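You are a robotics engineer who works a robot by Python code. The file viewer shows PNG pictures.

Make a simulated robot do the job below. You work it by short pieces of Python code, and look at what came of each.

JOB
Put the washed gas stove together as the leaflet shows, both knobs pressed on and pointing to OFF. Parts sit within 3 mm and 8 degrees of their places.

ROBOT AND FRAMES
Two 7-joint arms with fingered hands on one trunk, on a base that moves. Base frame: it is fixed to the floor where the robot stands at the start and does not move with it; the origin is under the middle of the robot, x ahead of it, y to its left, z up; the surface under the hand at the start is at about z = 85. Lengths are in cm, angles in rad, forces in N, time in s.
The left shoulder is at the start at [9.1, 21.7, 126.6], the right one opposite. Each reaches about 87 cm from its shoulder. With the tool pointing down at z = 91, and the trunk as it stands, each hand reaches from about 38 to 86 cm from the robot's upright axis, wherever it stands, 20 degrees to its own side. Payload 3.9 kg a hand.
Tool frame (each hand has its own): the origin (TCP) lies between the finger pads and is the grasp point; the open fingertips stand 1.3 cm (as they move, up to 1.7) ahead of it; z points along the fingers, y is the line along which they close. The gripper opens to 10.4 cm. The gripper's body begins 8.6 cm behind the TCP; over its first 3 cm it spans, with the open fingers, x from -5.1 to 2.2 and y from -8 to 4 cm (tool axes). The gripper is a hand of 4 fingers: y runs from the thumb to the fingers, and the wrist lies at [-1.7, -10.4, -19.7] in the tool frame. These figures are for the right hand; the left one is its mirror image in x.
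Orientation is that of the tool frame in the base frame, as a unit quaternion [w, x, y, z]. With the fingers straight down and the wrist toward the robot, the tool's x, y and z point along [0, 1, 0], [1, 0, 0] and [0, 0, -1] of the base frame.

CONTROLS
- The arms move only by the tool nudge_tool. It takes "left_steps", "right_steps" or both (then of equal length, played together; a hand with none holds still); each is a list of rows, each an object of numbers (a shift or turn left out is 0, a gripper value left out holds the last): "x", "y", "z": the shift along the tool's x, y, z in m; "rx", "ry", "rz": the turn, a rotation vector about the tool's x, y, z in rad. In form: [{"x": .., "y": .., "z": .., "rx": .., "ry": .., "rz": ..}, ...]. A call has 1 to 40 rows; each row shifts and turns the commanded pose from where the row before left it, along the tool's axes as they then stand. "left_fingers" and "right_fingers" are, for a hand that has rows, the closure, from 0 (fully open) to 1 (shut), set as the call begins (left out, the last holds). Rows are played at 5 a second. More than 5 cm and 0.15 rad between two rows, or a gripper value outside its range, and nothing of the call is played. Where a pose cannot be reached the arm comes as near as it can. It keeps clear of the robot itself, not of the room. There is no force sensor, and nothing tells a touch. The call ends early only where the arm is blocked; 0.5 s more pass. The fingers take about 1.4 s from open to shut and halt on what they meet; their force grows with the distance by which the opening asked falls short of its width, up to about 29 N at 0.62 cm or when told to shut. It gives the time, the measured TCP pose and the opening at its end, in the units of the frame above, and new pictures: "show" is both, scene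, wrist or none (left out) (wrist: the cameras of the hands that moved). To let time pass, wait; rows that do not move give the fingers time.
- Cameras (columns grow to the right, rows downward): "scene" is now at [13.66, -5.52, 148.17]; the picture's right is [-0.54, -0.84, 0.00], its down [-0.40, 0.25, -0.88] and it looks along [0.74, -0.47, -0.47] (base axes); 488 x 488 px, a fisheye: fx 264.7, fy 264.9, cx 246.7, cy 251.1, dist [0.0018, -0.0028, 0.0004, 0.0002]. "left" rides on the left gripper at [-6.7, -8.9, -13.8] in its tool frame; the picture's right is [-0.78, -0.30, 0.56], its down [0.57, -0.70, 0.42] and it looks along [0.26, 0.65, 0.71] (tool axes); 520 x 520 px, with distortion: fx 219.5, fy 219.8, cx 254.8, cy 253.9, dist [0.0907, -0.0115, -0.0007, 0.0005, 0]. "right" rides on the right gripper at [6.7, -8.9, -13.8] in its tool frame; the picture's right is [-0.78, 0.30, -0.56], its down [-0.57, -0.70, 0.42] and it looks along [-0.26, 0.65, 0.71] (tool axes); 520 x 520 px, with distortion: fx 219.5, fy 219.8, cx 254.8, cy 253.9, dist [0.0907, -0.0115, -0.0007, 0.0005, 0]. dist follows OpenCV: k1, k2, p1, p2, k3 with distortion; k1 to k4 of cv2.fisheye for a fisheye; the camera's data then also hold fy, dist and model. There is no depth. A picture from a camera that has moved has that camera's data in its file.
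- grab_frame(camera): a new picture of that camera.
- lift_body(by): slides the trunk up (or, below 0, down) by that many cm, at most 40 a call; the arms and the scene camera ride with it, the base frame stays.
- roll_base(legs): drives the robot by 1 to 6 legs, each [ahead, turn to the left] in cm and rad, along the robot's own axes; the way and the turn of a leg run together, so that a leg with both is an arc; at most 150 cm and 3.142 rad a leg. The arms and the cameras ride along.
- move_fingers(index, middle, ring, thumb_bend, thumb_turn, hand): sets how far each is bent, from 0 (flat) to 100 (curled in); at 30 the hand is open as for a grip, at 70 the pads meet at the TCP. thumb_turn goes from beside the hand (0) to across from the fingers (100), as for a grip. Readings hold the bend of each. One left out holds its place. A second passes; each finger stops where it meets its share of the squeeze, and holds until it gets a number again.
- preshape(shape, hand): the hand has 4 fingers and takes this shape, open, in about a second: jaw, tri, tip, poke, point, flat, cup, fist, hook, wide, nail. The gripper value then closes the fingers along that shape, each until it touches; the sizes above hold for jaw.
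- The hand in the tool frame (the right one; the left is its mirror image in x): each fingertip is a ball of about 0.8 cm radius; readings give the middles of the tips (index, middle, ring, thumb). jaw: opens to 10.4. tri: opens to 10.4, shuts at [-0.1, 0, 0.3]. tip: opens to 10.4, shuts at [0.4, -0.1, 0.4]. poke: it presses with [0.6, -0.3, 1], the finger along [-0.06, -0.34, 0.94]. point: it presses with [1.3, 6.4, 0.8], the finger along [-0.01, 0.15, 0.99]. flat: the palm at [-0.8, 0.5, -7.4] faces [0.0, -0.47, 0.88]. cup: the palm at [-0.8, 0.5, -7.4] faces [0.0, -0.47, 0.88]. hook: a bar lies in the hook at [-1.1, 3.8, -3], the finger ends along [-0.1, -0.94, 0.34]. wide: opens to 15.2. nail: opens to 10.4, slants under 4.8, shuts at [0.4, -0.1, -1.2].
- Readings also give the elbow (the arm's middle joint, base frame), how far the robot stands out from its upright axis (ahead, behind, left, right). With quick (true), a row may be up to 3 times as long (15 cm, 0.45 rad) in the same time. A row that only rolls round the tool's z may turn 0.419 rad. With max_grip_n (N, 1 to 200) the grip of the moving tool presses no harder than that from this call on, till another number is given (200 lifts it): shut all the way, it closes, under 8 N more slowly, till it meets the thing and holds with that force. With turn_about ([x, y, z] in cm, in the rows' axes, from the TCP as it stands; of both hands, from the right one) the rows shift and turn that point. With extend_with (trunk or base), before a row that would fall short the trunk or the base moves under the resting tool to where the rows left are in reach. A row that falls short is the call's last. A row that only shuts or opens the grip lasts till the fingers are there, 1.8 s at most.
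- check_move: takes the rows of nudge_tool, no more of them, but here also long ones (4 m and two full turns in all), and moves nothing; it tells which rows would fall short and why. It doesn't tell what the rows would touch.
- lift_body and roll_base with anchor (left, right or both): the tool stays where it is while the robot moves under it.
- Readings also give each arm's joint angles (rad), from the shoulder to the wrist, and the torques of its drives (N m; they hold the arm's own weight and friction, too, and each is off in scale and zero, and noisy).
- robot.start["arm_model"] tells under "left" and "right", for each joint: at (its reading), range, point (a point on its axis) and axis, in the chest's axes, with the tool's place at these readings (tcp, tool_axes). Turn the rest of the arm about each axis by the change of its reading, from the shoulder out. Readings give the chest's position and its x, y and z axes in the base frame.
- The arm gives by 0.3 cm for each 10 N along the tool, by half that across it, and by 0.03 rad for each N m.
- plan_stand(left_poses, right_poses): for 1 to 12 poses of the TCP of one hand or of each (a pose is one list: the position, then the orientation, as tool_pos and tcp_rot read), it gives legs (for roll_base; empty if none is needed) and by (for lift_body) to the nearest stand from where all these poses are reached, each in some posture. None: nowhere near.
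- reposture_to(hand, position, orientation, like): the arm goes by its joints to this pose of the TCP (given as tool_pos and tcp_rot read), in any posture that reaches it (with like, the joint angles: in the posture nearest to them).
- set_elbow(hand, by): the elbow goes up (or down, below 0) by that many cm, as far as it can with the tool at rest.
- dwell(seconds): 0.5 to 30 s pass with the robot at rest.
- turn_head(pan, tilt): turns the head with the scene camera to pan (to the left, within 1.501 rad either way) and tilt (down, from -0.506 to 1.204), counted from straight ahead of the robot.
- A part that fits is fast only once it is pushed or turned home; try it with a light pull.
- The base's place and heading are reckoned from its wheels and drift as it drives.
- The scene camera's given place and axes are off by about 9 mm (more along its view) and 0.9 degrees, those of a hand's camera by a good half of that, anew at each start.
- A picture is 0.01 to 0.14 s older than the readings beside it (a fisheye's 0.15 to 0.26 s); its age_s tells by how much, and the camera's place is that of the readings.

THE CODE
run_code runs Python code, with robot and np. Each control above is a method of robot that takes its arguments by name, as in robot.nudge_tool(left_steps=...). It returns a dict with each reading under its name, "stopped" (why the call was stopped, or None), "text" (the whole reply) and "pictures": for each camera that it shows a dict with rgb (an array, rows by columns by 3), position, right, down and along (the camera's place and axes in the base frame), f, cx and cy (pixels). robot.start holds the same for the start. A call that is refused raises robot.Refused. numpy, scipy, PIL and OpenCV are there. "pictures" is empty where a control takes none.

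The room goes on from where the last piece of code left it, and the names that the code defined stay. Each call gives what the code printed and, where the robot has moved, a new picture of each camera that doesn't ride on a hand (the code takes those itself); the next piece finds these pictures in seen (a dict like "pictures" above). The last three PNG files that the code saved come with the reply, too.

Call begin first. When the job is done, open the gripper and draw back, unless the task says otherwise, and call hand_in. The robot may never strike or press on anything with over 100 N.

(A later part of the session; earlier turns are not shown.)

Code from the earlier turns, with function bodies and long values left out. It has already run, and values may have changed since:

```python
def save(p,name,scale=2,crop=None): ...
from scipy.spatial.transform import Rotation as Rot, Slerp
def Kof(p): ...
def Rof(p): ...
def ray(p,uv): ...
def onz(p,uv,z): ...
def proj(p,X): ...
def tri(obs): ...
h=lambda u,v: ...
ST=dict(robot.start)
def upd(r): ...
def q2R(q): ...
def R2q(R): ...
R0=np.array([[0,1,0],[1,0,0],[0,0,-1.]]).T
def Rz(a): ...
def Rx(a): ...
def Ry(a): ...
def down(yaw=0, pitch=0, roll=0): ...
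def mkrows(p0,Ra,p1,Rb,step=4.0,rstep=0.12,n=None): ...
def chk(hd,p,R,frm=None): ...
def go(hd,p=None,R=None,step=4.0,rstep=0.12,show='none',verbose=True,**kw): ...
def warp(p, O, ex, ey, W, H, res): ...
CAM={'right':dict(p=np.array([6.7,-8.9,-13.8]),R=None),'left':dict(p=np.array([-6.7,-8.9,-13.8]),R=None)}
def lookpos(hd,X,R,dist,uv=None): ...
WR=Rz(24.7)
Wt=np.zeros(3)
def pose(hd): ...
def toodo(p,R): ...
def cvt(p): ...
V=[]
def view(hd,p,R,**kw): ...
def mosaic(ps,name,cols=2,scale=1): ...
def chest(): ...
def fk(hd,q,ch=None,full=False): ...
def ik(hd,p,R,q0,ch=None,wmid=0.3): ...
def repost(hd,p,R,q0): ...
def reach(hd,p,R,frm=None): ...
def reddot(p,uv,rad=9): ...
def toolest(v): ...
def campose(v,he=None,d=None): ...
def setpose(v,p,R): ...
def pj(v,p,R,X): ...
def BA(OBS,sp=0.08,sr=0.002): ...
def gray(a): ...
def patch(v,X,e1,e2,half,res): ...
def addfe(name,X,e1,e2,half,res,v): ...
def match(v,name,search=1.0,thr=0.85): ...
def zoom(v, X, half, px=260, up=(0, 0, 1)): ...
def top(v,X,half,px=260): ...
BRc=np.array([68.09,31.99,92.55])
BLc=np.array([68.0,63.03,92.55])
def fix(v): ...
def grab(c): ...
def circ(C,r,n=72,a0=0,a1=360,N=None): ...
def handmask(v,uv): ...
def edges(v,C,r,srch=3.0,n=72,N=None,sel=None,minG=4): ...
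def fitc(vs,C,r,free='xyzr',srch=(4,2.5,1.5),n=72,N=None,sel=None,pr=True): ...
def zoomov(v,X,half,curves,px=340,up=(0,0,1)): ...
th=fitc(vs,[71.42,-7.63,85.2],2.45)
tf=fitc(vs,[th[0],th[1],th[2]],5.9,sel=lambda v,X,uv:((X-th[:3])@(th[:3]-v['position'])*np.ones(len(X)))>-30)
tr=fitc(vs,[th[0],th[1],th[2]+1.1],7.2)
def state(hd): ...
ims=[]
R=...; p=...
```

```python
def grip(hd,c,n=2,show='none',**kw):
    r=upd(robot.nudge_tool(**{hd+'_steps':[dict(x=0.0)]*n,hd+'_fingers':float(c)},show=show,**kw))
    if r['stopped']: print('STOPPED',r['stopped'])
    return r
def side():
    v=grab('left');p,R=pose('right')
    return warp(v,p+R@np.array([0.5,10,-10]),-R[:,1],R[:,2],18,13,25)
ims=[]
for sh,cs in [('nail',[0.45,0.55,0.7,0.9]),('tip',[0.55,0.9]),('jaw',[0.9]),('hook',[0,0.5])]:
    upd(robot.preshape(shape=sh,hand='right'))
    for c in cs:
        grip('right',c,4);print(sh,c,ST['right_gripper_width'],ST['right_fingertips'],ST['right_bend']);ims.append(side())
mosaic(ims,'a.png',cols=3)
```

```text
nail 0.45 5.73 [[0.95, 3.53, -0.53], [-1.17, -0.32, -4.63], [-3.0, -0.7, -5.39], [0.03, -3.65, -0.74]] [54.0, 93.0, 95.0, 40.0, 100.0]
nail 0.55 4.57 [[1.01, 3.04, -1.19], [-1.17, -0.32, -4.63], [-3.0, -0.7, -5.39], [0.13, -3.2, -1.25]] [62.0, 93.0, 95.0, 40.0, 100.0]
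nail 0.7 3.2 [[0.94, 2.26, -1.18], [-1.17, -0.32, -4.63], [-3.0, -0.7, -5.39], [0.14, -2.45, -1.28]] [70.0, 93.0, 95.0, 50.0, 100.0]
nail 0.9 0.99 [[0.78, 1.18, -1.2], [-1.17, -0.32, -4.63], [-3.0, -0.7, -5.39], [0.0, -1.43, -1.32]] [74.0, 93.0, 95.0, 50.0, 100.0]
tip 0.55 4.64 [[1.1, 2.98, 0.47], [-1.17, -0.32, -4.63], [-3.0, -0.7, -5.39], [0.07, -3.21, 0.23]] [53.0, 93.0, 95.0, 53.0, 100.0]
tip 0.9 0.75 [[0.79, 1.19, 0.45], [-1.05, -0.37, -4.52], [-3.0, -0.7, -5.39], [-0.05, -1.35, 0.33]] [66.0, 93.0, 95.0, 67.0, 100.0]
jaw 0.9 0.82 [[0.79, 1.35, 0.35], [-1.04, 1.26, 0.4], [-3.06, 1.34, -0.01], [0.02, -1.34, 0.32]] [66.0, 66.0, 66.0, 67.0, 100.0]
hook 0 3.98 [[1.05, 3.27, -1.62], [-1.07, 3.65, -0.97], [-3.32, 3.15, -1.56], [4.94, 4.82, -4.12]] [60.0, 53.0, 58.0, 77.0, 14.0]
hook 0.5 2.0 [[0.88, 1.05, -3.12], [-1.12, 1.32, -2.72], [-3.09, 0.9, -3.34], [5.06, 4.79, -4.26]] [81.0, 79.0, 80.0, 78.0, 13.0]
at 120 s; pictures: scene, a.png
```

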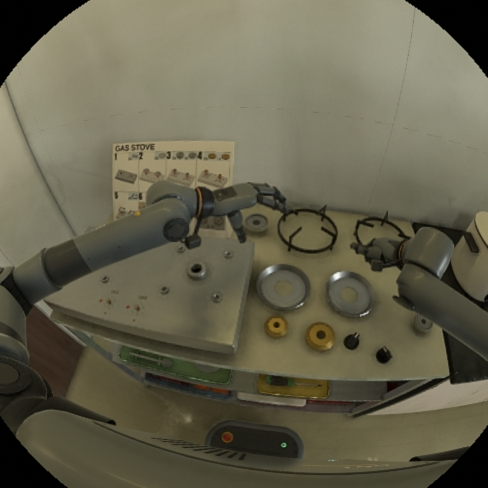

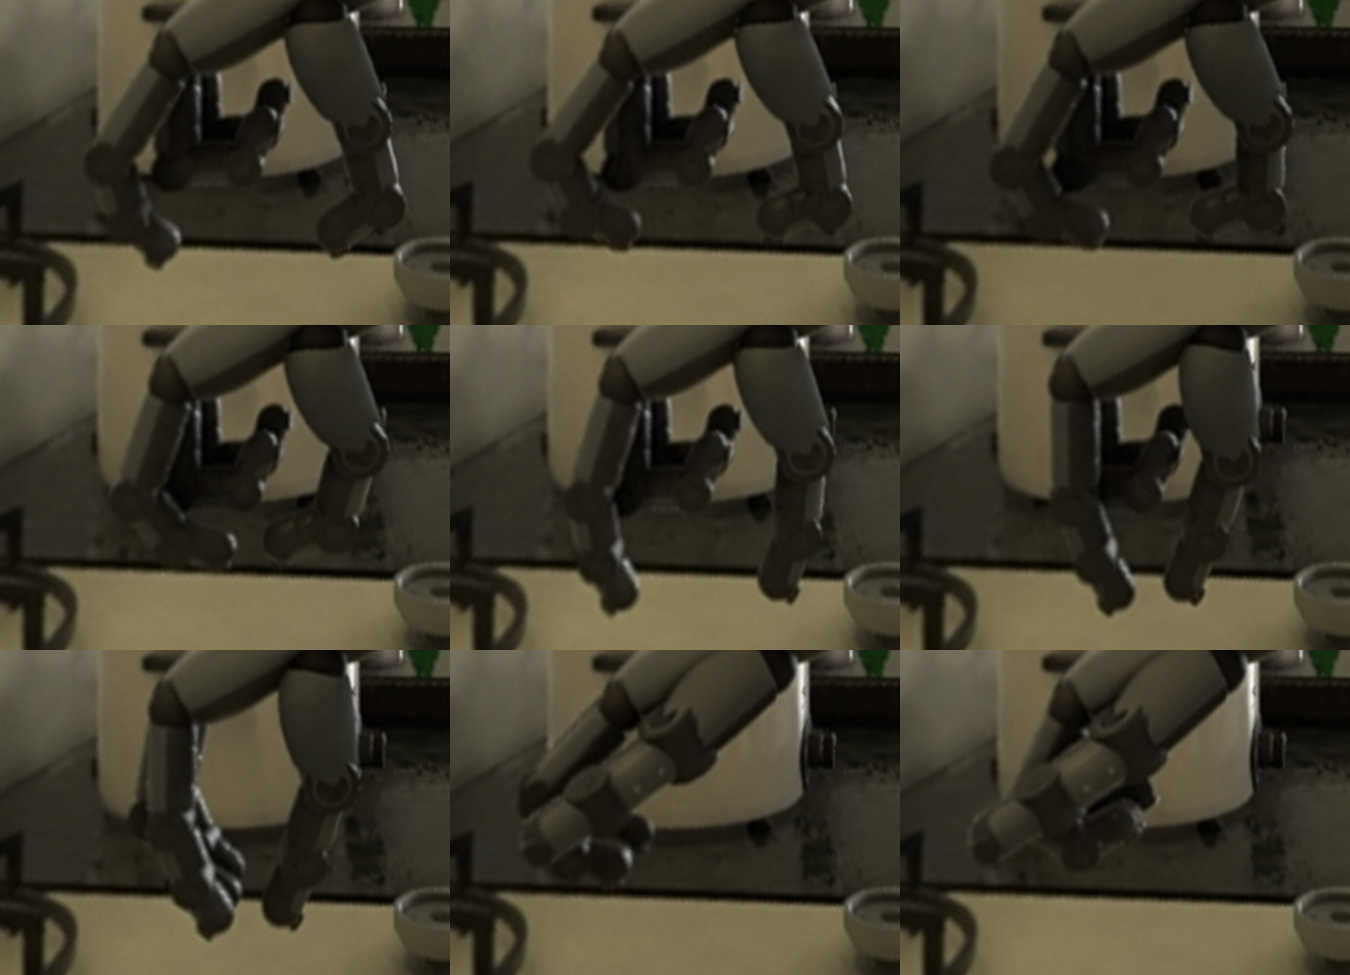

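```python
upd(robot.preshape(shape='tip',hand='right'));upd(robot.preshape(shape='tip',hand='left'))
grip('right',0.5,4);grip('left',0.5,4)
def tips(hd): return np.array(ST[hd+'_fingertips'])
def cradleR(hd,rho,yaw=0):
    T=tips(hd);e2=T[0]-T[3];L_=np.linalg.norm(e2);e2/=L_
    e3=np.array([0,0,1.]);e3-=e2*(e3@e2);e3/=np.linalg.norm(e3);e1=np.cross(e2,e3)
    A=np.stack([e1,e2,e3],1)
    sg=1 if hd=='right' else -1
    return Rz(yaw)@Rx(sg*rho)@R0@A.T,(T[0]+T[3])/2,L_/2
def cradle(hd,C,zb,extra,rho=18,yaw=0,rad=7.98):
    R,m,hc=cradleR(hd,rho,yaw);sg=1 if hd=='right' else -1
    lat=np.sqrt(rad**2-hc**2)+extra
    M=np.array([C[0],C[1],zb])+Rz(yaw)@np.array([0,-sg*lat,0])
    return M-R@m,R
print(tips('right'),tips('left'))
for hd in('right','left'):
    q=np.array(ST[hd+'_joint angles'])
    for C,z in (([71.5,-7.65],86.1),([71.5,-7.65],99),([68.1,32],99),([68.1,32],93.6)):
        p,R=cradle(hd,C,z,0);print(hd,p,ik(hd,p,R,q))
```

```text
[[ 1.01  3.28  0.42]
 [-1.05 -0.25 -4.55]
 [-2.98 -0.72 -5.43]
 [ 0.07 -3.35  0.23]] [[-0.94  3.32  0.39]
 [ 1.14 -0.24 -4.5 ]
 [ 3.08 -0.7  -5.41]
 [ 0.04 -3.58  0.28]]
right [ 71.45  -15.506  86.241] (array([ 0.103,  1.186, -0.627,  2.009,  0.558, -0.707,  1.183]), 0.0, 0.5, array([ 29.612, -36.535, 112.592]))
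right [ 71.45  -15.506  99.141] (array([ 0.076,  1.301, -0.295,  2.229,  0.861, -0.963,  1.098]), 0.0, 0.28, array([ 29.223, -38.053, 116.432]))
right [68.05  24.144 99.141] (array([ 1.123,  0.512, -1.35 ,  1.996,  0.486, -1.462,  1.977]), 0.0, 0.52, array([ 53.173, -16.769, 115.404]))
right [68.05  24.144 93.741] (array([ 0.83 ,  0.385, -1.249,  1.883,  0.234, -1.456,  1.798]), 0.0, 0.55, array([ 48.592, -15.545, 107.176]))
left [71.56   0.074 86.276] (array([ 0.677,  0.289, -1.183,  1.626,  0.111, -1.254,  1.664]), 0.0, 0.69, array([ 45.286,  37.488, 103.397]))
left [71.56   0.074 99.176] (array([ 1.145,  0.525, -1.324,  1.905,  0.542, -1.383,  1.909]), 0.0, 0.61, array([ 53.464,  40.534, 116.197]))
left [68.16  39.724 99.176] (array([-0.105,  1.38 , -0.167,  2.321,  0.879, -0.916,  1.122]), 0.0, 0.19, array([ 26.265,  62.484, 118.541]))
left [68.16  39.724 93.776] (array([-0.057,  1.388, -0.384,  2.248,  0.721, -0.778,  1.202]), 0.0, 0.26, array([ 26.845,  62.388, 118.222]))
at 126 s; pictures: scene
```

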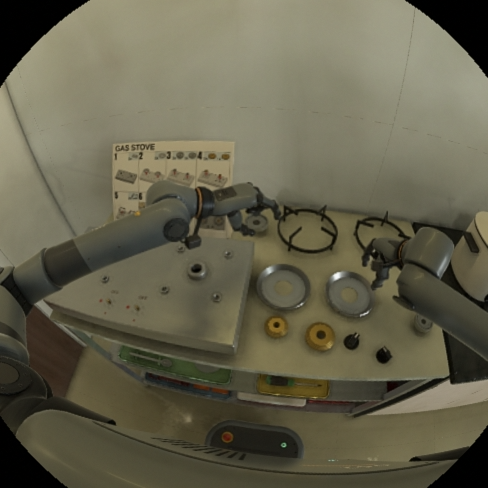

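```python
CMD={hd:pose(hd) for hd in('left','right')}
def sync(*hs):
    for hd in hs or('left','right'): CMD[hd]=pose(hd)
def mv(step=3.0,rstep=0.1,n=None,verbose=True,settle=0,fingers=None,kw={},**tg):
    # tg: left=(p,R), right=(p,R) ; relative to the tracked commanded pose
    N=1;T={}
    for hd,(p,R) in tg.items():
        p0,Ra=CMD[hd];p=p0 if p is None else np.array(p,float);R=Ra if R is None else R;T[hd]=(p,R)
        N=max(N,len(mkrows(p0,Ra,p,R,step,rstep)))
    if n: N=n
    rows={hd:mkrows(*CMD[hd],*T[hd],n=N)+[dict(x=0.)]*settle for hd in T}
    ok=True
    for i in range(0,N+settle,40):
        a={hd+'_steps':rows[hd][i:i+40] for hd in T}
        if fingers: a.update({hd+'_fingers':float(c) for hd,c in fingers.items()})
        r=upd(robot.nudge_tool(**a,**kw))
        if r['stopped']: print('STOPPED',r['stopped']);ok=False;break
    for hd in T:
        CMD[hd]=T[hd] if ok else pose(hd)
        p2,R2=pose(hd)
        if verbose: print(' ',hd,'at',p2,'err',p2-T[hd][0],'rot',np.degrees(Rot.from_matrix(R2@T[hd][1].T).as_rotvec()).round(2),'w',ST[hd+'_gripper_width'],'elbow',(WR@np.array(ST[hd+'_elbow'])+Wt).round(0),'t',ST['t'])
    return ok
def rel(d=None,dl=None,dr=None,**kw):
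    tg={}
    dl=d if dl is None else dl;dr=d if dr is None else dr
    if dl is not None: tg['left']=(CMD['left'][0]+np.array(dl,float),None)
    if dr is not None: tg['right']=(CMD['right'][0]+np.array(dr,float),None)
    return mv(**tg,**kw)
def wait(s=0.6): return upd(robot.dwell(seconds=s))
def tipsW(hd,v=None):
    p,R=pose(hd) if v is None else toolest(v)
    return (tips(hd) if v is None else v['tips'])@R.T+p
C2=[71.5,-7.65]
mv(right=cradle('right',C2,96,1.5),left=cradle('left',C2,100,3))
mv(right=cradle('right',C2,90,1.2),left=cradle('left',C2,90,1.2),step=2,settle=2)
vl,vr=grab('left'),grab('right');mosaic([vl,vr],'a.png',scale=1.4)
print(tipsW('left',vl),tipsW('right',vr));state('left');state('right')
```

```text
right at [ 71.628 -16.906  95.72 ] err [ 0.178  0.1   -0.421] rot [ 0.11  0.33 -0.11] w 5.03 elbow [ 29. -38. 118.] t 130.1
  left at [71.753  3.02  99.88 ] err [ 0.193 -0.054 -0.296] rot [-0.    0.1  -0.01] w 5.14 elbow [ 45.  36. 103.] t 130.1
  right at [ 71.428 -16.591  89.96 ] err [-0.022  0.116 -0.181] rot [ 0.11  0.33 -0.11] w 5.03 elbow [ 29. -37. 114.] t 132.4
  left at [71.633  1.247 90.03 ] err [ 0.073 -0.027 -0.146] rot [-0.06 -0.    0.  ] w 5.14 elbow [ 43.  36. 101.] t 132.4
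[[75.119  0.658 89.767]
 [71.23   3.633 93.883]
 [70.487  5.676 94.164]
 [68.149  0.656 89.778]] [[ 74.8   -15.913  89.753]
 [ 70.895 -18.887  93.915]
 [ 70.131 -20.906  94.16 ]
 [ 68.101 -15.897  89.795]]
left [71.633  1.247 90.03 ] yaw 8.0 z [ 0.016 -0.31  -0.951] w 5.14 bend [51.0, 93.0, 95.0, 50.0, 100.0] 
  tips [[-0.94, 3.32, 0.39], [1.14, -0.24, -4.5], [3.08, -0.7, -5.41], [0.04, -3.58, 0.28]] 
  q [0.559, 0.218, -1.002, 1.703, 0.045, -1.356, 1.466] elbow [ 42.659  36.385 101.3  ] chest z 124.66
right [ 71.428 -16.591  89.96 ] yaw -8.3 z [ 0.023  0.311 -0.95 ] w 5.03 bend [51.0, 93.0, 95.0, 51.0, 100.0] 
  tips [[1.01, 3.28, 0.42], [-1.05, -0.25, -4.55], [-2.98, -0.72, -5.43], [0.07, -3.35, 0.23]] 
  q [0.073, 1.229, -0.511, 2.075, 0.675, -0.775, 1.121] elbow [ 29.111 -37.232 114.   ] chest z 124.66
at 132 s; pictures: scene, a.png
```

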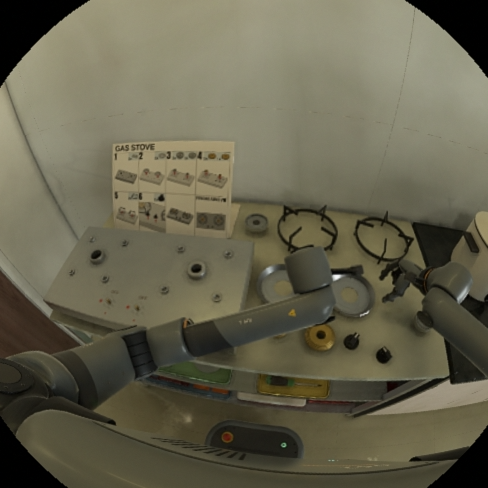

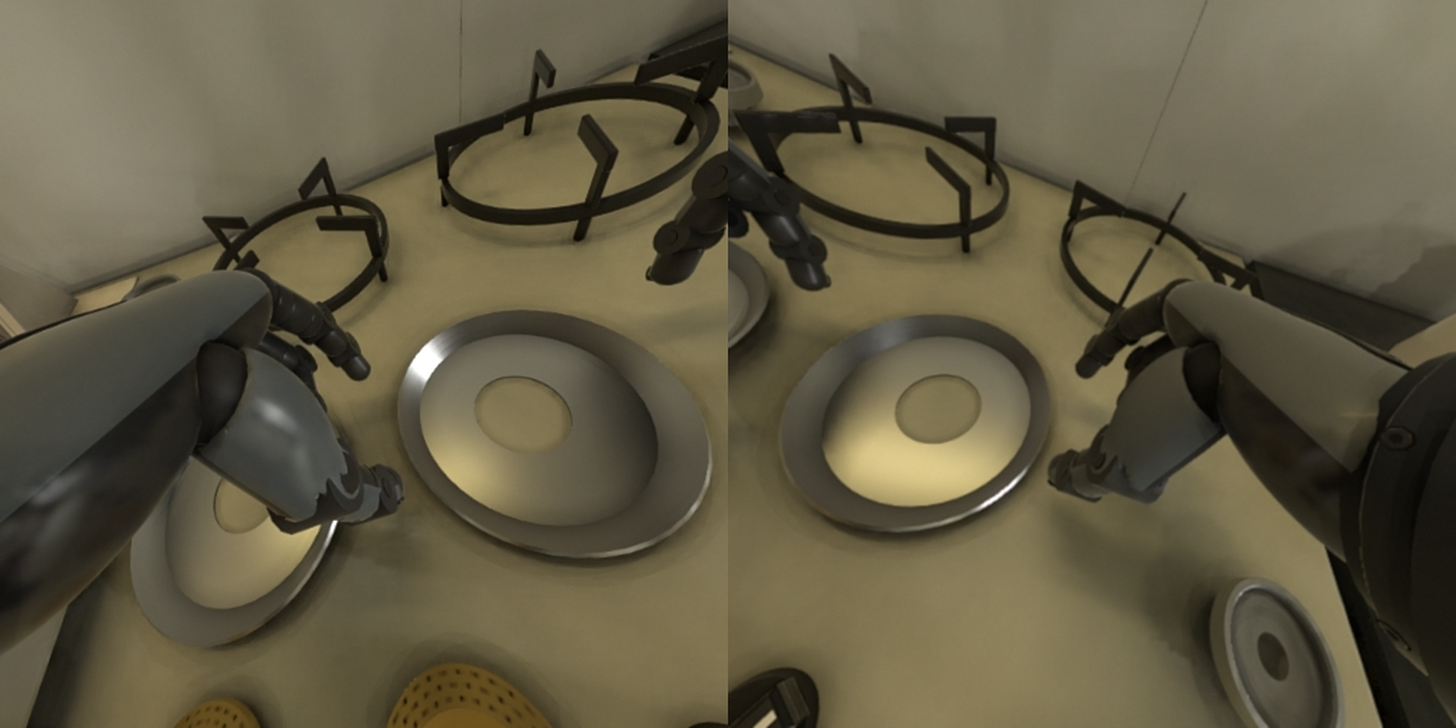

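```python
r=upd(robot.set_elbow(hand='left',by=14));state('left')
def ballc(v,X,r=0.8,n=16):
    d=X-v['position'];d/=np.linalg.norm(d);e1=np.cross(d,[0,0,1.]);e1/=np.linalg.norm(e1);e2=np.cross(d,e1)
    a=np.linspace(0,2*np.pi,n,endpoint=False);return X+r*(np.outer(np.cos(a),e1)+np.outer(np.sin(a),e2))
TL_,TR_=tipsW('left',vl),tipsW('right',vr)
ims=[]
for v in(vl,vr):
    for X in (TL_[0],TL_[3],TR_[0],TR_[3]):
        ims.append(zoomov(v,X,2.5,[ballc(v,X)],260))
mosaic(ims,'a.png',cols=4)
for vs in([vl],[vr],[vl,vr]):
    fitc(vs,tr[:3],7.21,free='xyz');fitc(vs,tf[:3],5.85,free='xyz');fitc(vs,th[:3]+[0,0,.1],2.48,free='xy')
fitc([vl,vr],tr[:3],7.21);fitc([vl,vr],tf[:3],5.85);fitc([vl,vr],th[:3]+[0,0,.1],2.48,srch=(2,1.5))
```

```text
left [71.615  1.239 90.04 ] yaw 8.1 z [ 0.016 -0.31  -0.951] w 5.14 bend [51.0, 93.0, 95.0, 50.0, 100.0] 
  tips [[-0.94, 3.32, 0.39], [1.14, -0.24, -4.5], [3.08, -0.7, -5.41], [0.04, -3.58, 0.28]] 
  q [1.098, 0.525, -1.52, 1.794, 0.407, -1.194, 2.028] elbow [ 52.546  40.877 114.17 ] chest z 124.67
  fit [71.556 -7.684 86.31   7.21 ] n 71 med 0.10 inl 0.99
  fit [71.489 -7.618 85.421  5.85 ] n 71 med 0.11 inl 0.97
  fit [71.673 -7.685 85.173  2.48 ] n 56 med 0.30 inl 0.64
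  fit [71.469 -7.614 86.21   7.21 ] n 70 med 0.13 inl 0.90
  fit [71.379 -7.674 85.345  5.85 ] n 71 med 0.10 inl 0.96
  fit [71.451 -7.611 85.173  2.48 ] n 72 med 0.45 inl 0.75
  fit [71.559 -7.701 86.28   7.21 ] n 120 med 0.28 inl 0.79
  fit [71.488 -7.64  85.367  5.85 ] n 125 med 0.31 inl 0.75
  fit [71.535 -7.636 85.173  2.48 ] n 100 med 0.36 inl 0.61
  fit [71.587 -7.714 86.225  7.239] n 120 med 0.23 inl 0.80
  fit [71.432 -7.653 85.267  5.884] n 127 med 0.28 inl 0.70
  fit [71.465 -7.629 85.232  2.518] n 99 med 0.06 inl 0.85
at 134 s; pictures: scene, a.png
```

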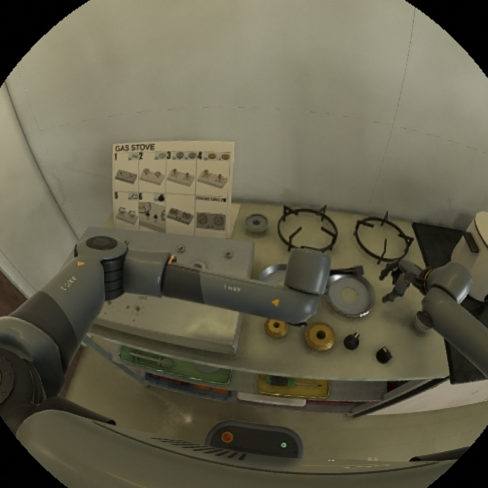

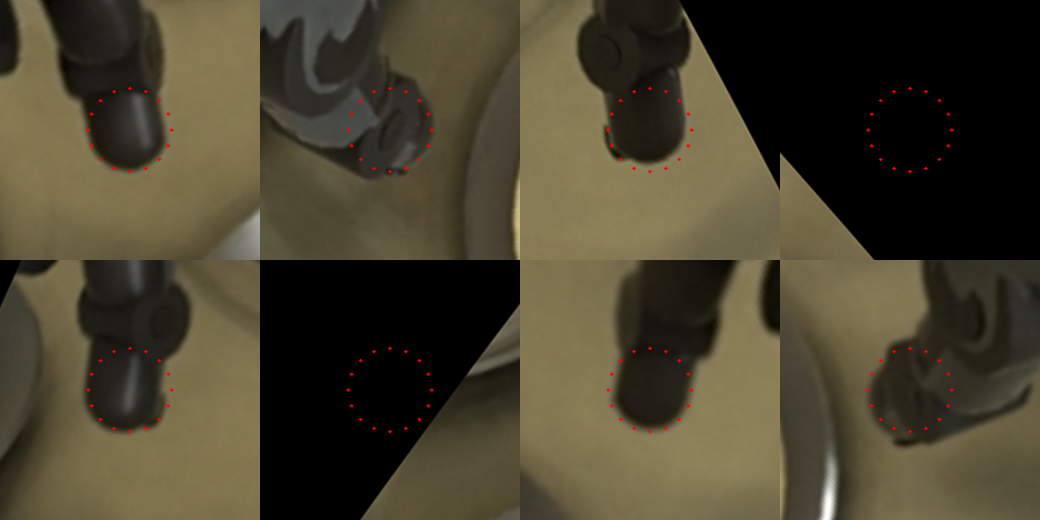

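```python
rel([0,0,-2.5],dl=[-0.1,-0.3,-2.5],dr=[0.05,0.2,-2.5],step=1,settle=2)
vl,vr=grab('left'),grab('right');TL_,TR_=tipsW('left',vl),tipsW('right',vr);print(TL_[[0,3]],TR_[[0,3]])
zl,zr=TL_[[0,3],2].mean(),TR_[[0,3],2].mean()
print(ST['left_joint torques'],ST['right_joint torques'])
rel(dl=[0,0,86.1-zl],dr=[0,0,86.1-zr],step=0.4,settle=2)
vl,vr=grab('left'),grab('right');TL_,TR_=tipsW('left',vl),tipsW('right',vr);print(TL_[[0,3]],TR_[[0,3]])
print(ST['left_joint torques'],ST['right_joint torques'])
print('radii',[np.hypot(*(x[:2]-C2)).round(2) for x in(TL_[0],TL_[3],TR_[0],TR_[3])])
mosaic([vl,vr],'a.png',scale=1.4)
```

```text
left at [71.578  0.792 87.39 ] err [ 0.117 -0.181 -0.286] rot [0.01 0.11 0.08] w 5.14 elbow [ 52.  40. 113.] t 134.7
  right at [ 71.417 -16.232  87.49 ] err [-0.083  0.274 -0.151] rot [ 0.13  0.32 -0.05] w 5.03 elbow [ 29. -36. 112.] t 134.7
[[75.03   0.235 87.255]
 [68.06   0.234 87.264]] [[ 74.847 -15.568  87.324]
 [ 68.149 -15.569  87.356]]
[14.66, 2.16, 7.65, 5.42, -1.45, 0.16, 0.04] [7.83, 8.74, 8.58, 3.83, -1.03, 0.51, 0.05]
  left at [71.662  1.063 86.3  ] err [ 0.202  0.089 -0.217] rot [ 0.05 -0.04  0.1 ] w 5.14 elbow [ 52.  40. 113.] t 136.0
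  right at [ 71.52 -16.24  86.11] err [ 0.02   0.266 -0.291] rot [ 0.22  0.25 -0.06] w 5.1 elbow [ 29. -36. 112.] t 136.0
[[75.142  0.505 86.178]
 [68.172  0.493 86.185]] [[ 74.865 -15.644  86.007]
 [ 68.072 -15.639  85.927]]
[14.72, 1.34, 7.75, 4.98, -1.32, 0.21, 0.01] [8.35, 9.08, 7.82, 3.71, -0.83, 0.37, -0.01]
radii [np.float64(8.93), np.float64(8.8), np.float64(8.67), np.float64(8.69)]
at 136 s; pictures: scene, a.png
```

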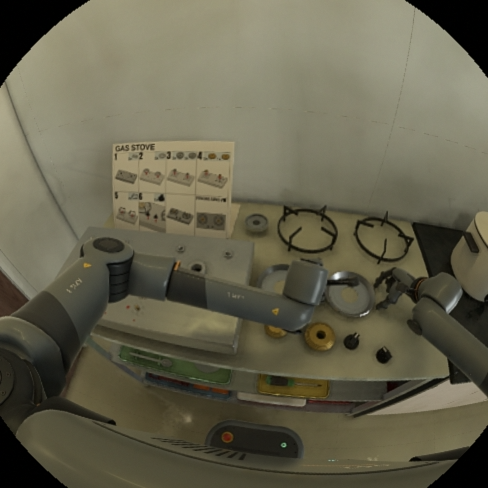

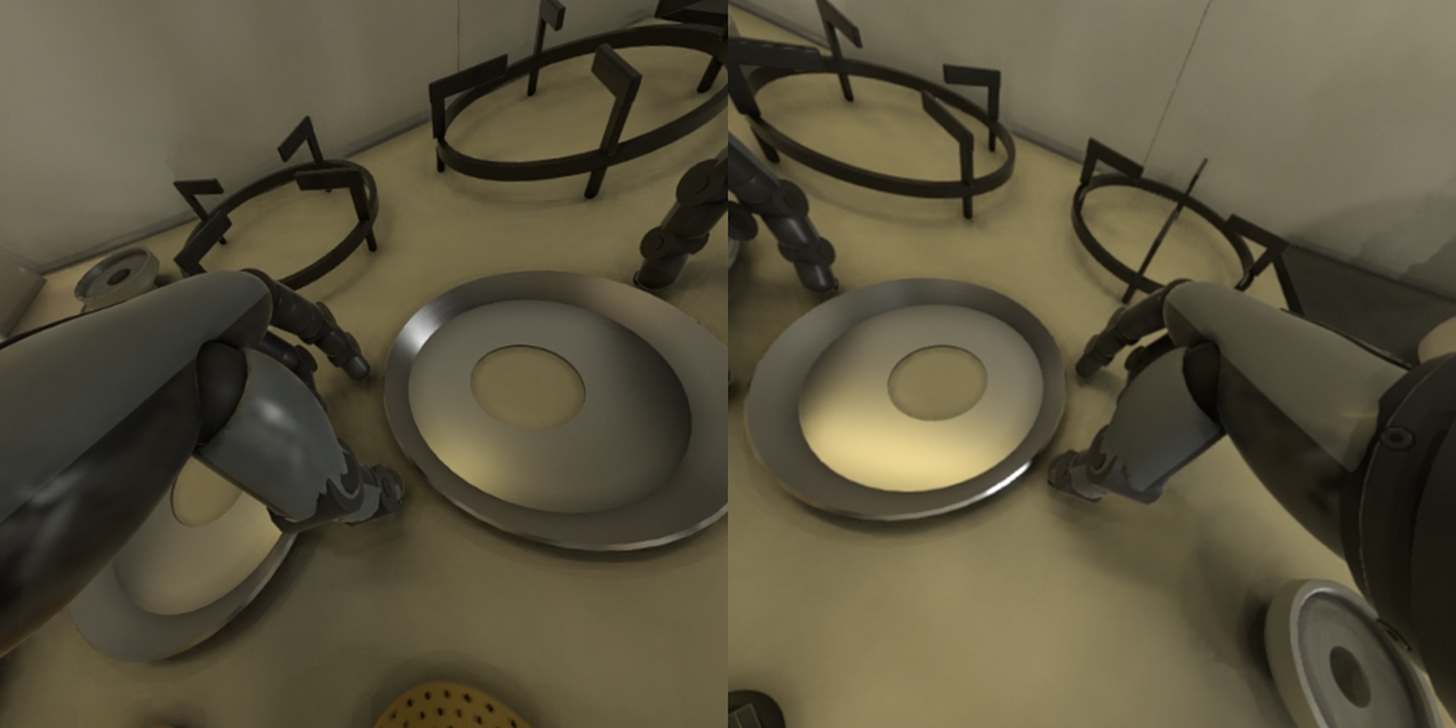

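```python
def look2(name='a.png',scale=1.4):
    global vl,vr,TL_,TR_
    vl,vr=grab('left'),grab('right');TL_,TR_=tipsW('left',vl),tipsW('right',vr)
    print('tipsL',TL_[[0,3]].ravel(),'tipsR',TR_[[0,3]].ravel(),'gap %.2f'%(TL_[[0,3],1].mean()-TR_[[0,3],1].mean()))
    print(' fing',ST['left_fingertips'][0],ST['left_fingertips'][3],ST['right_fingertips'][0],ST['right_fingertips'][3])
    print(' tq',ST['left_joint torques'],ST['right_joint torques'])
    if name: mosaic([vl,vr],name,scale=scale)
rel(dl=[-0.05,-0.85,-0.05],dr=[0,0.75,0.1],step=0.25,settle=2);look2(None)
rel(dl=[0,-0.25,0],dr=[0,0.25,0],step=0.1,settle=2);look2(None)
rel(dl=[0,-0.25,0],dr=[0,0.25,0],step=0.1,settle=2);look2()
```

```text
left at [71.553  0.176 86.25 ] err [ 0.143  0.052 -0.217] rot [-0.09  0.16  0.07] w 5.15 elbow [ 52.  39. 113.] t 137.6
  right at [ 71.529 -15.686  86.34 ] err [ 0.029  0.071 -0.161] rot [ 0.21  0.28 -0.21] w 5.22 elbow [ 29. -36. 111.] t 137.6
tipsL [74.971 -0.433 86.052 68.001 -0.442 86.071] tipsR [ 74.903 -15.075  86.131  68.11  -15.064  86.058] gap 14.63
 fing [-0.94, 3.32, 0.39] [0.04, -3.58, 0.28] [1.01, 3.28, 0.42] [0.02, -3.44, 0.33]
 tq [14.41, 1.61, 7.64, 5.31, -1.32, 0.11, 0.0] [8.66, 8.08, 8.21, 4.01, -1.08, 0.49, 0.05]
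  left at [71.641 -0.158 86.24 ] err [ 0.231 -0.032 -0.227] rot [-0.09  0.16  0.07] w 5.28 elbow [ 52.  39. 112.] t 139.0
  right at [ 71.485 -15.519  86.32 ] err [-0.015 -0.012 -0.181] rot [ 0.13  0.32 -0.05] w 5.22 elbow [ 29. -36. 111.] t 139.0
tipsL [75.024 -0.91  85.971 68.069 -0.787 86.082] tipsR [ 74.866 -14.804  86.134  67.971 -14.953  86.002] gap 14.03
 fing [-1.03, 3.29, 0.51] [0.04, -3.58, 0.28] [1.01, 3.28, 0.42] [-0.15, -3.52, 0.34]
 tq [14.54, 0.03, 7.71, 5.31, -1.5, 0.48, 0.08] [8.51, 8.18, 8.09, 4.55, -0.9, 0.79, 0.07]
  left at [71.626 -0.341 86.23 ] err [ 0.216  0.035 -0.237] rot [0.   0.14 0.24] w 5.3 elbow [ 52.  39. 112.] t 140.4
  right at [ 71.437 -15.222  86.33 ] err [-0.063  0.035 -0.171] rot [-0.03  0.3  -0.06] w 5.24 elbow [ 29. -36. 111.] t 140.4
tipsL [75.099 -0.931 86.032 68.122 -0.91  86.029] tipsR [ 74.851 -14.619  86.167  67.956 -14.77   86.03 ] gap 13.77
 fing [-0.99, 3.32, 0.38] [0.04, -3.58, 0.28] [1.01, 3.28, 0.42] [-0.15, -3.52, 0.34]
 tq [14.91, -1.47, 8.0, 6.79, -1.44, 1.04, 0.04] [9.05, 6.74, 7.79, 5.63, -0.63, 1.24, 0.19]
at 140 s; pictures: scene, a.png
```

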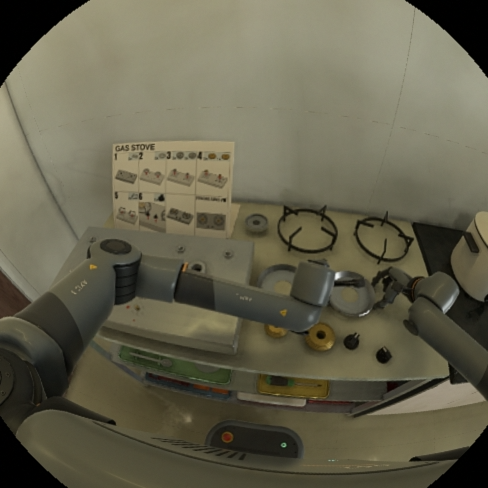

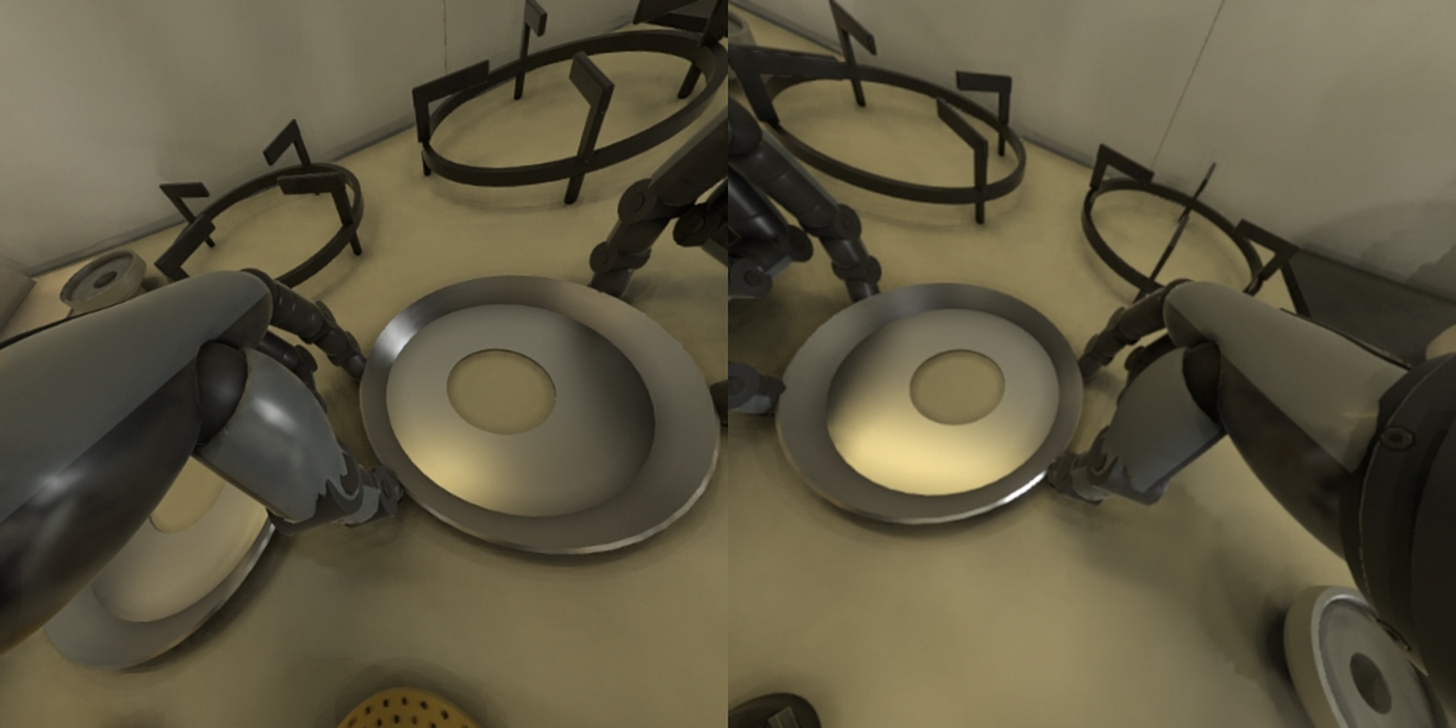

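```python
def jac(hd,q=None):
    q=np.array(ST[hd+'_joint angles'] if q is None else q);p0,Ra=fk(hd,q);J=np.zeros((6,7))
    for i in range(7):
        d=q.copy();d[i]+=1e-4;p,R=fk(hd,d);J[:3,i]=(p-p0)/100/1e-4;J[3:,i]=Rot.from_matrix(R@Ra.T).as_rotvec()/1e-4
    return J
def force(hd,t0,t1=None):
    # force that the hand exerts on the world at the TCP, from the change of torques
    dt=np.array(ST[hd+'_joint torques'] if t1 is None else t1)-np.array(t0);w=np.array([1,1,1,1,3,3,3.])
    return np.linalg.lstsq(jac(hd)[:3].T*w[:,None],dt*w,rcond=None)[0].round(1)
tl0=[14.41, 1.61, 7.64, 5.31, -1.32, 0.11, 0.0];tr0=[8.66, 8.08, 8.21, 4.01, -1.08, 0.49, 0.05]
print(force('left',tl0),force('right',tr0))
rel(dl=[0,-0.15,0],dr=[0,0.15,0],step=0.1,settle=1);print(force('left',tl0),force('right',tr0))
rel([0,0,1.5],step=0.3,settle=2);look2();print(force('left',tl0),force('right',tr0))
def fittray(vs,C,N=None):
    a=fitc(vs,C,7.22,free='xyzab',N=N,srch=(8,5,3,1.5));return a
pa=fittray([vl,vr],[71.5,-7.7,87.7]);fittray([vl],pa[:3]);fittray([vr],pa[:3])
```

```text
[-0.8 -4.4  0. ] [0.2 3.9 0. ]
  left at [71.566 -0.38  86.15 ] err [ 0.156  0.147 -0.317] rot [0.1  0.08 0.25] w 5.25 elbow [ 52.  39. 113.] t 141.5
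  right at [ 71.446 -15.195  86.35 ] err [-0.053 -0.089 -0.151] rot [-0.13  0.35  0.05] w 5.34 elbow [ 30. -36. 111.] t 141.5
[-1.2 -7.   1. ] [-0.   6.8 -0.2]
  left at [71.846 -0.46  87.94 ] err [ 0.435  0.066 -0.027] rot [0.11 0.06 0.09] w 5.11 elbow [ 53.  39. 113.] t 143.0
  right at [ 71.598 -15.214  87.88 ] err [ 0.098 -0.107 -0.121] rot [-0.2   0.26  0.04] w 5.19 elbow [ 29. -37. 112.] t 143.0
tipsL [75.174 -1.089 87.658 68.39  -1.049 87.687] tipsR [ 74.902 -14.692  87.689  68.023 -14.739  87.624] gap 13.65
 fing [-1.02, 3.29, 0.41] [-0.03, -3.42, 0.27] [1.01, 3.28, 0.42] [-0.03, -3.52, 0.31]
 tq [15.65, -2.44, 8.84, 6.67, -1.57, 1.35, 0.22] [9.9, 5.83, 7.72, 6.23, -0.49, 1.38, 0.28]
[ 0.6 -6.8 -0.1] [ 0.9  5.5 -0.2]
  fit [71.761 -7.808 87.967  7.22  -0.015 -0.019] n 128 med 0.27 inl 0.88
  fit [71.77  -7.827 87.944  7.22  -0.018 -0.017] n 67 med 0.14 inl 0.93
  fit [71.753 -7.771 87.886  7.22  -0.021 -0.025] n 67 med 0.13 inl 0.96
at 143 s; pictures: scene, a.png
```

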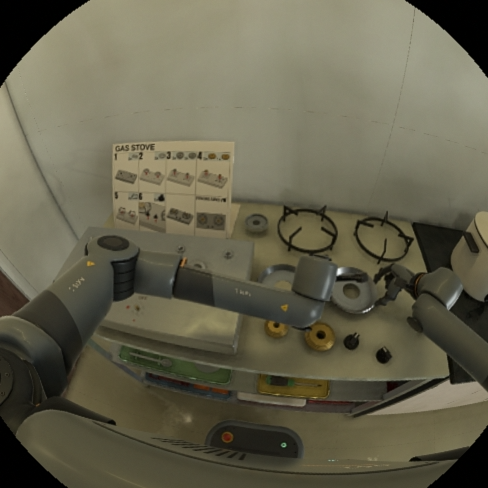

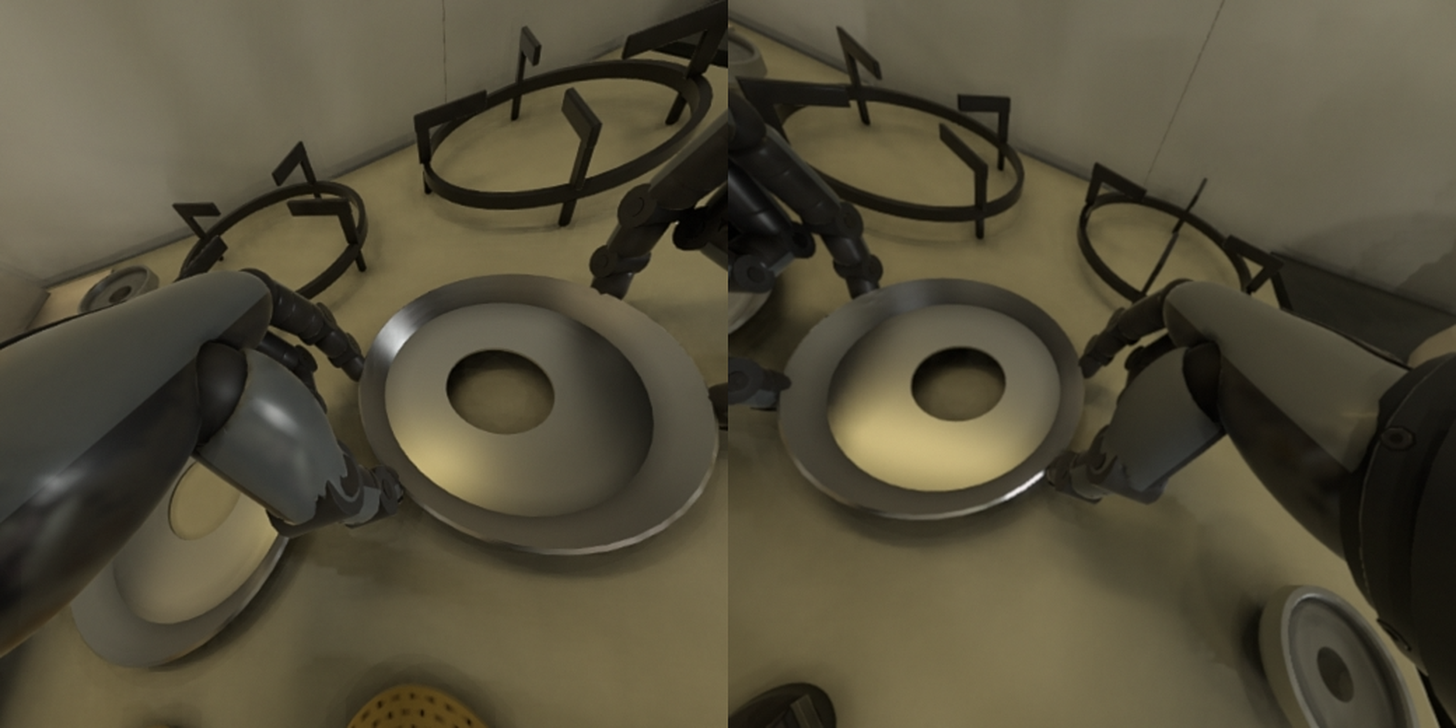

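```python
def chk2(ds):
    a={}
    for hd in('left','right'):
        p,R=CMD[hd];rows=[]
        for d in ds: rows+=mkrows(p,R,p+np.array(d,float),R,step=4);p=p+np.array(d,float)
        a[hd+'_steps']=rows
    tx=robot.check_move(**a)['text'];print(tx.split('\n')[0][:400]);return tx.startswith('every row')
if chk2([[0,0,9],[-3.6,39.7,0],[0,0,-3]]):
    rel(dl=[0,-0.1,0],dr=[0,0.1,0],n=1,verbose=False)
    rel([0,0,9],step=0.6,settle=1);look2(None)
    rel([-1.2,13,0],step=0.6,settle=1);look2()
```

```text
every row is in reach
  left at [71.732 -0.524 96.69 ] err [ 0.322  0.103 -0.277] rot [-0.01  0.12  0.15] w 5.26 elbow [ 54.  40. 117.] t 147.1
  right at [ 71.591 -15.294  96.81 ] err [ 0.091 -0.288 -0.191] rot [-0.13  0.35  0.05] w 5.24 elbow [ 30. -38. 117.] t 147.1
tipsL [75.19  -1.217 96.492 68.286 -1.196 96.524] tipsR [ 74.898 -14.615  96.644  68.019 -14.661  96.582] gap 13.43
 fing [-1.06, 3.29, 0.43] [-0.06, -3.54, 0.3] [1.01, 3.28, 0.42] [-0.03, -3.52, 0.31]
 tq [16.54, -0.97, 9.84, 5.93, -1.53, 1.53, 0.19] [10.12, 6.95, 8.67, 5.21, -0.48, 1.61, 0.3]
  left at [70.554 12.352 96.77 ] err [ 0.343 -0.022 -0.197] rot [-0.01  0.12  0.15] w 5.23 elbow [ 48.  52. 119.] t 152.2
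  right at [70.401 -2.082 96.99 ] err [ 0.102 -0.076 -0.011] rot [-0.03  0.3  -0.06] w 5.26 elbow [ 36. -34. 110.] t 152.2
tipsL [73.991 11.723 96.532 67.082 11.629 96.539] tipsR [73.848 -1.565 96.775 66.915 -1.56  96.751] gap 13.24
 fing [-0.96, 3.31, 0.37] [-0.06, -3.54, 0.3] [0.97, 3.34, 0.45] [-0.03, -3.52, 0.31]
 tq [14.89, 1.42, 8.5, 6.36, -1.43, 1.19, 0.07] [10.16, 3.6, 7.32, 5.7, -0.91, 1.39, 0.2]
at 152 s; pictures: scene, a.png
```

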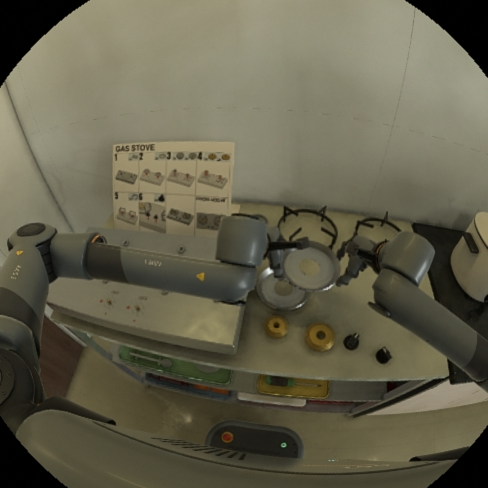

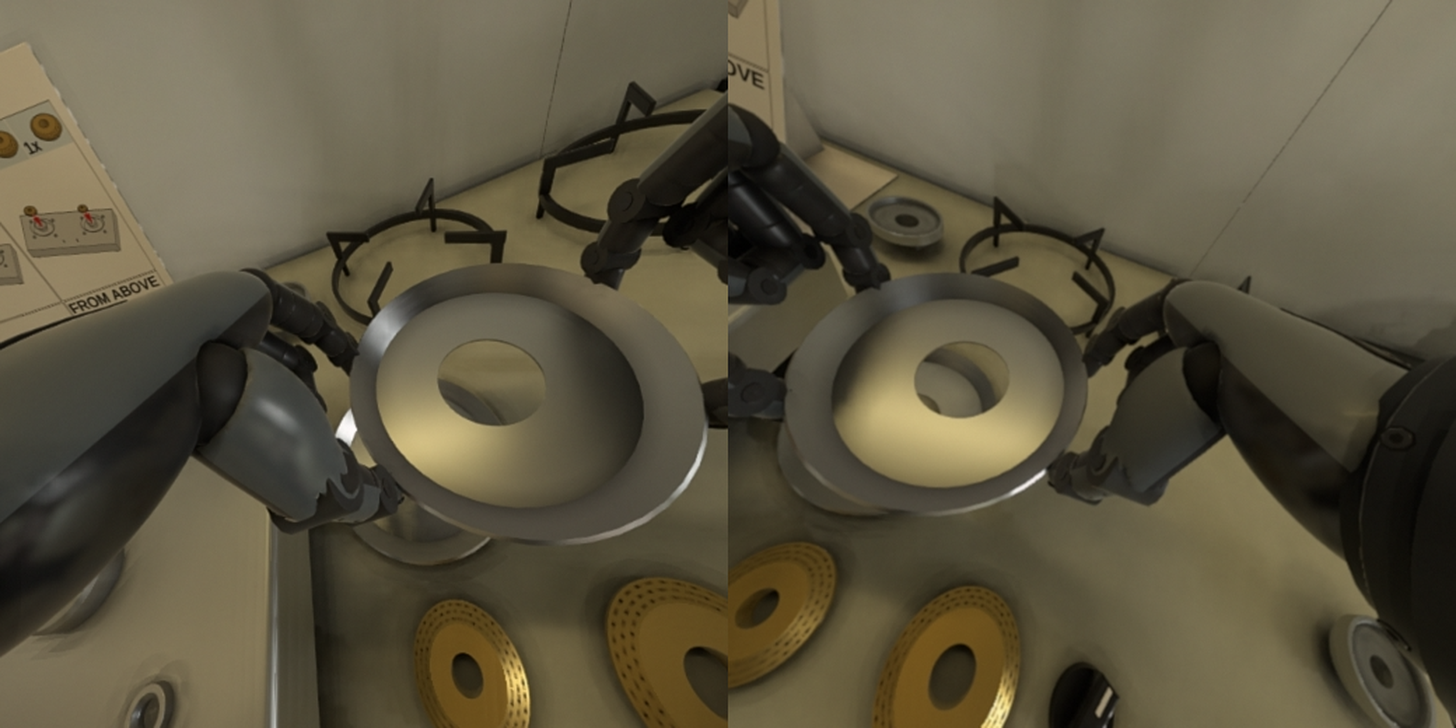

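```python
def traynow(dz=0.5):
    M=(TL_[[0,3]].mean(0)+TR_[[0,3]].mean(0))/2
    a=fittray([vl,vr],M+[0,0,dz]);print('  tray - tips mid',a[:3]-M);return a
traynow()
rel([-1.2,13,0],step=0.6,settle=1);look2();traynow(0.7)
```

```text
fit [70.866  5.216 97.367  7.22  -0.048 -0.015] n 111 med 0.26 inl 0.75
  tray - tips mid [0.407 0.16  0.718]
  left at [69.39  25.388 96.75 ] err [ 0.379  0.015 -0.217] rot [0.1  0.11 0.41] w 5.19 elbow [ 39.  60. 124.] t 157.3
  right at [69.194 11.    97.15 ] err [0.094 0.007 0.149] rot [ 0.06  0.3  -0.47] w 5.29 elbow [ 43. -25. 106.] t 157.3
tipsL [72.817 24.637 96.512 65.944 24.641 96.591] tipsR [72.577 11.637 96.924 65.654 11.62  96.875] gap 13.01
 fing [-1.05, 3.26, 0.49] [-0.06, -3.54, 0.3] [1.03, 3.32, 0.44] [-0.03, -3.52, 0.31]
 tq [12.31, 2.41, 7.84, 6.93, -1.29, 1.63, 0.17] [12.05, -1.7, 6.41, 6.41, -0.86, 1.64, 0.12]
  fit [69.705 18.249 97.507  7.22  -0.039  0.   ] n 113 med 0.32 inl 0.69
  tray - tips mid [0.457 0.116 0.782]
at 157 s; pictures: scene, a.png
```

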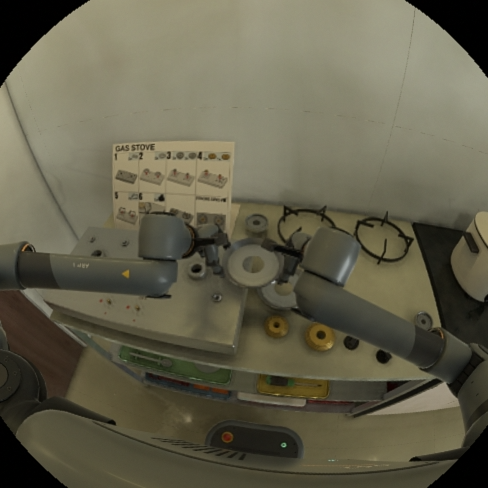

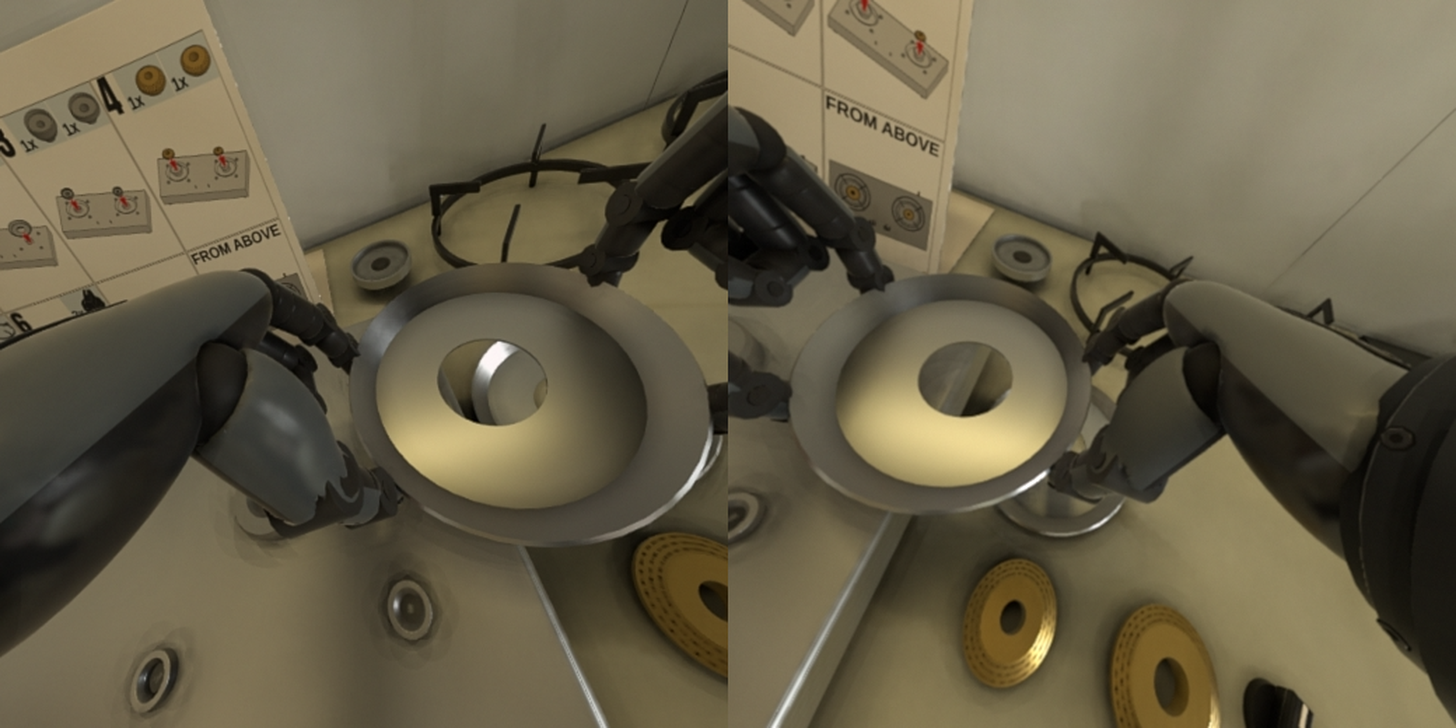

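```python
print('right collar bore');cr=fitc([V[i] for i in(1,3,5,6,7,8,9,10)],[68.09,31.99,94.15],1.38,srch=(2,1.5,1))
print('left collar bore');cl=fitc([V[i] for i in(2,3,5,7,8,10)],[68.0,63.03,94.15],1.85,srch=(2,1.5,1))
ims=[zoomov(V[i],BRc+[0,0,1],4,[circ(cr[:3],cr[3],24),circ([cr[0],cr[1],92.55],2.35,24),circ([cr[0],cr[1],cr[2]-.25],2.35,24)],260) for i in(1,3,6,9)]
ims+=[zoomov(V[i],BLc+[0,0,1],4,[circ(cl[:3],cl[3],24),circ([cl[0],cl[1],92.55],2.35,24),circ([cl[0],cl[1],cl[2]-.25],2.35,24)],260) for i in(2,5,7,10)]
mosaic(ims,'b.png',cols=4)
rel(dl=[-1.6,13.85,0.15],dr=[-1.6,13.6,-0.15],step=0.6,settle=1);look2();pa=traynow(0.7)
```

```text
right collar bore
  fit [68.124 31.969 94.063  1.367] n 487 med 0.16 inl 0.94
left collar bore
  fit [67.968 63.008 94.11   1.805] n 366 med 0.19 inl 0.97
  left at [67.746 39.085 97.   ] err [ 0.336 -0.139 -0.117] rot [-0.1   0.15 -0.02] w 5.18 elbow [ 30.  62. 131.] t 162.8
  right at [67.441 24.767 97.   ] err [-0.059  0.174  0.149] rot [ 0.03  0.42 -0.2 ] w 5.21 elbow [ 48. -13. 106.] t 162.8
tipsL [71.011 38.445 96.785 64.197 38.421 96.833] tipsR [70.674 25.369 96.744 63.942 25.377 96.691] gap 13.06
 fing [-0.98, 3.21, 0.43] [-0.06, -3.54, 0.3] [1.01, 3.19, 0.41] [0.03, -3.47, 0.31]
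 tq [9.29, 8.33, 7.34, 3.46, -1.0, 0.63, 0.14] [11.68, -2.0, 7.26, 5.23, -1.26, 0.44, 0.0]
  fit [67.689 32.084 97.716  7.22  -0.087  0.031] n 95 med 0.45 inl 0.57
  tray - tips mid [0.232 0.181 0.952]
at 163 s; pictures: scene, b.png, a.png
```

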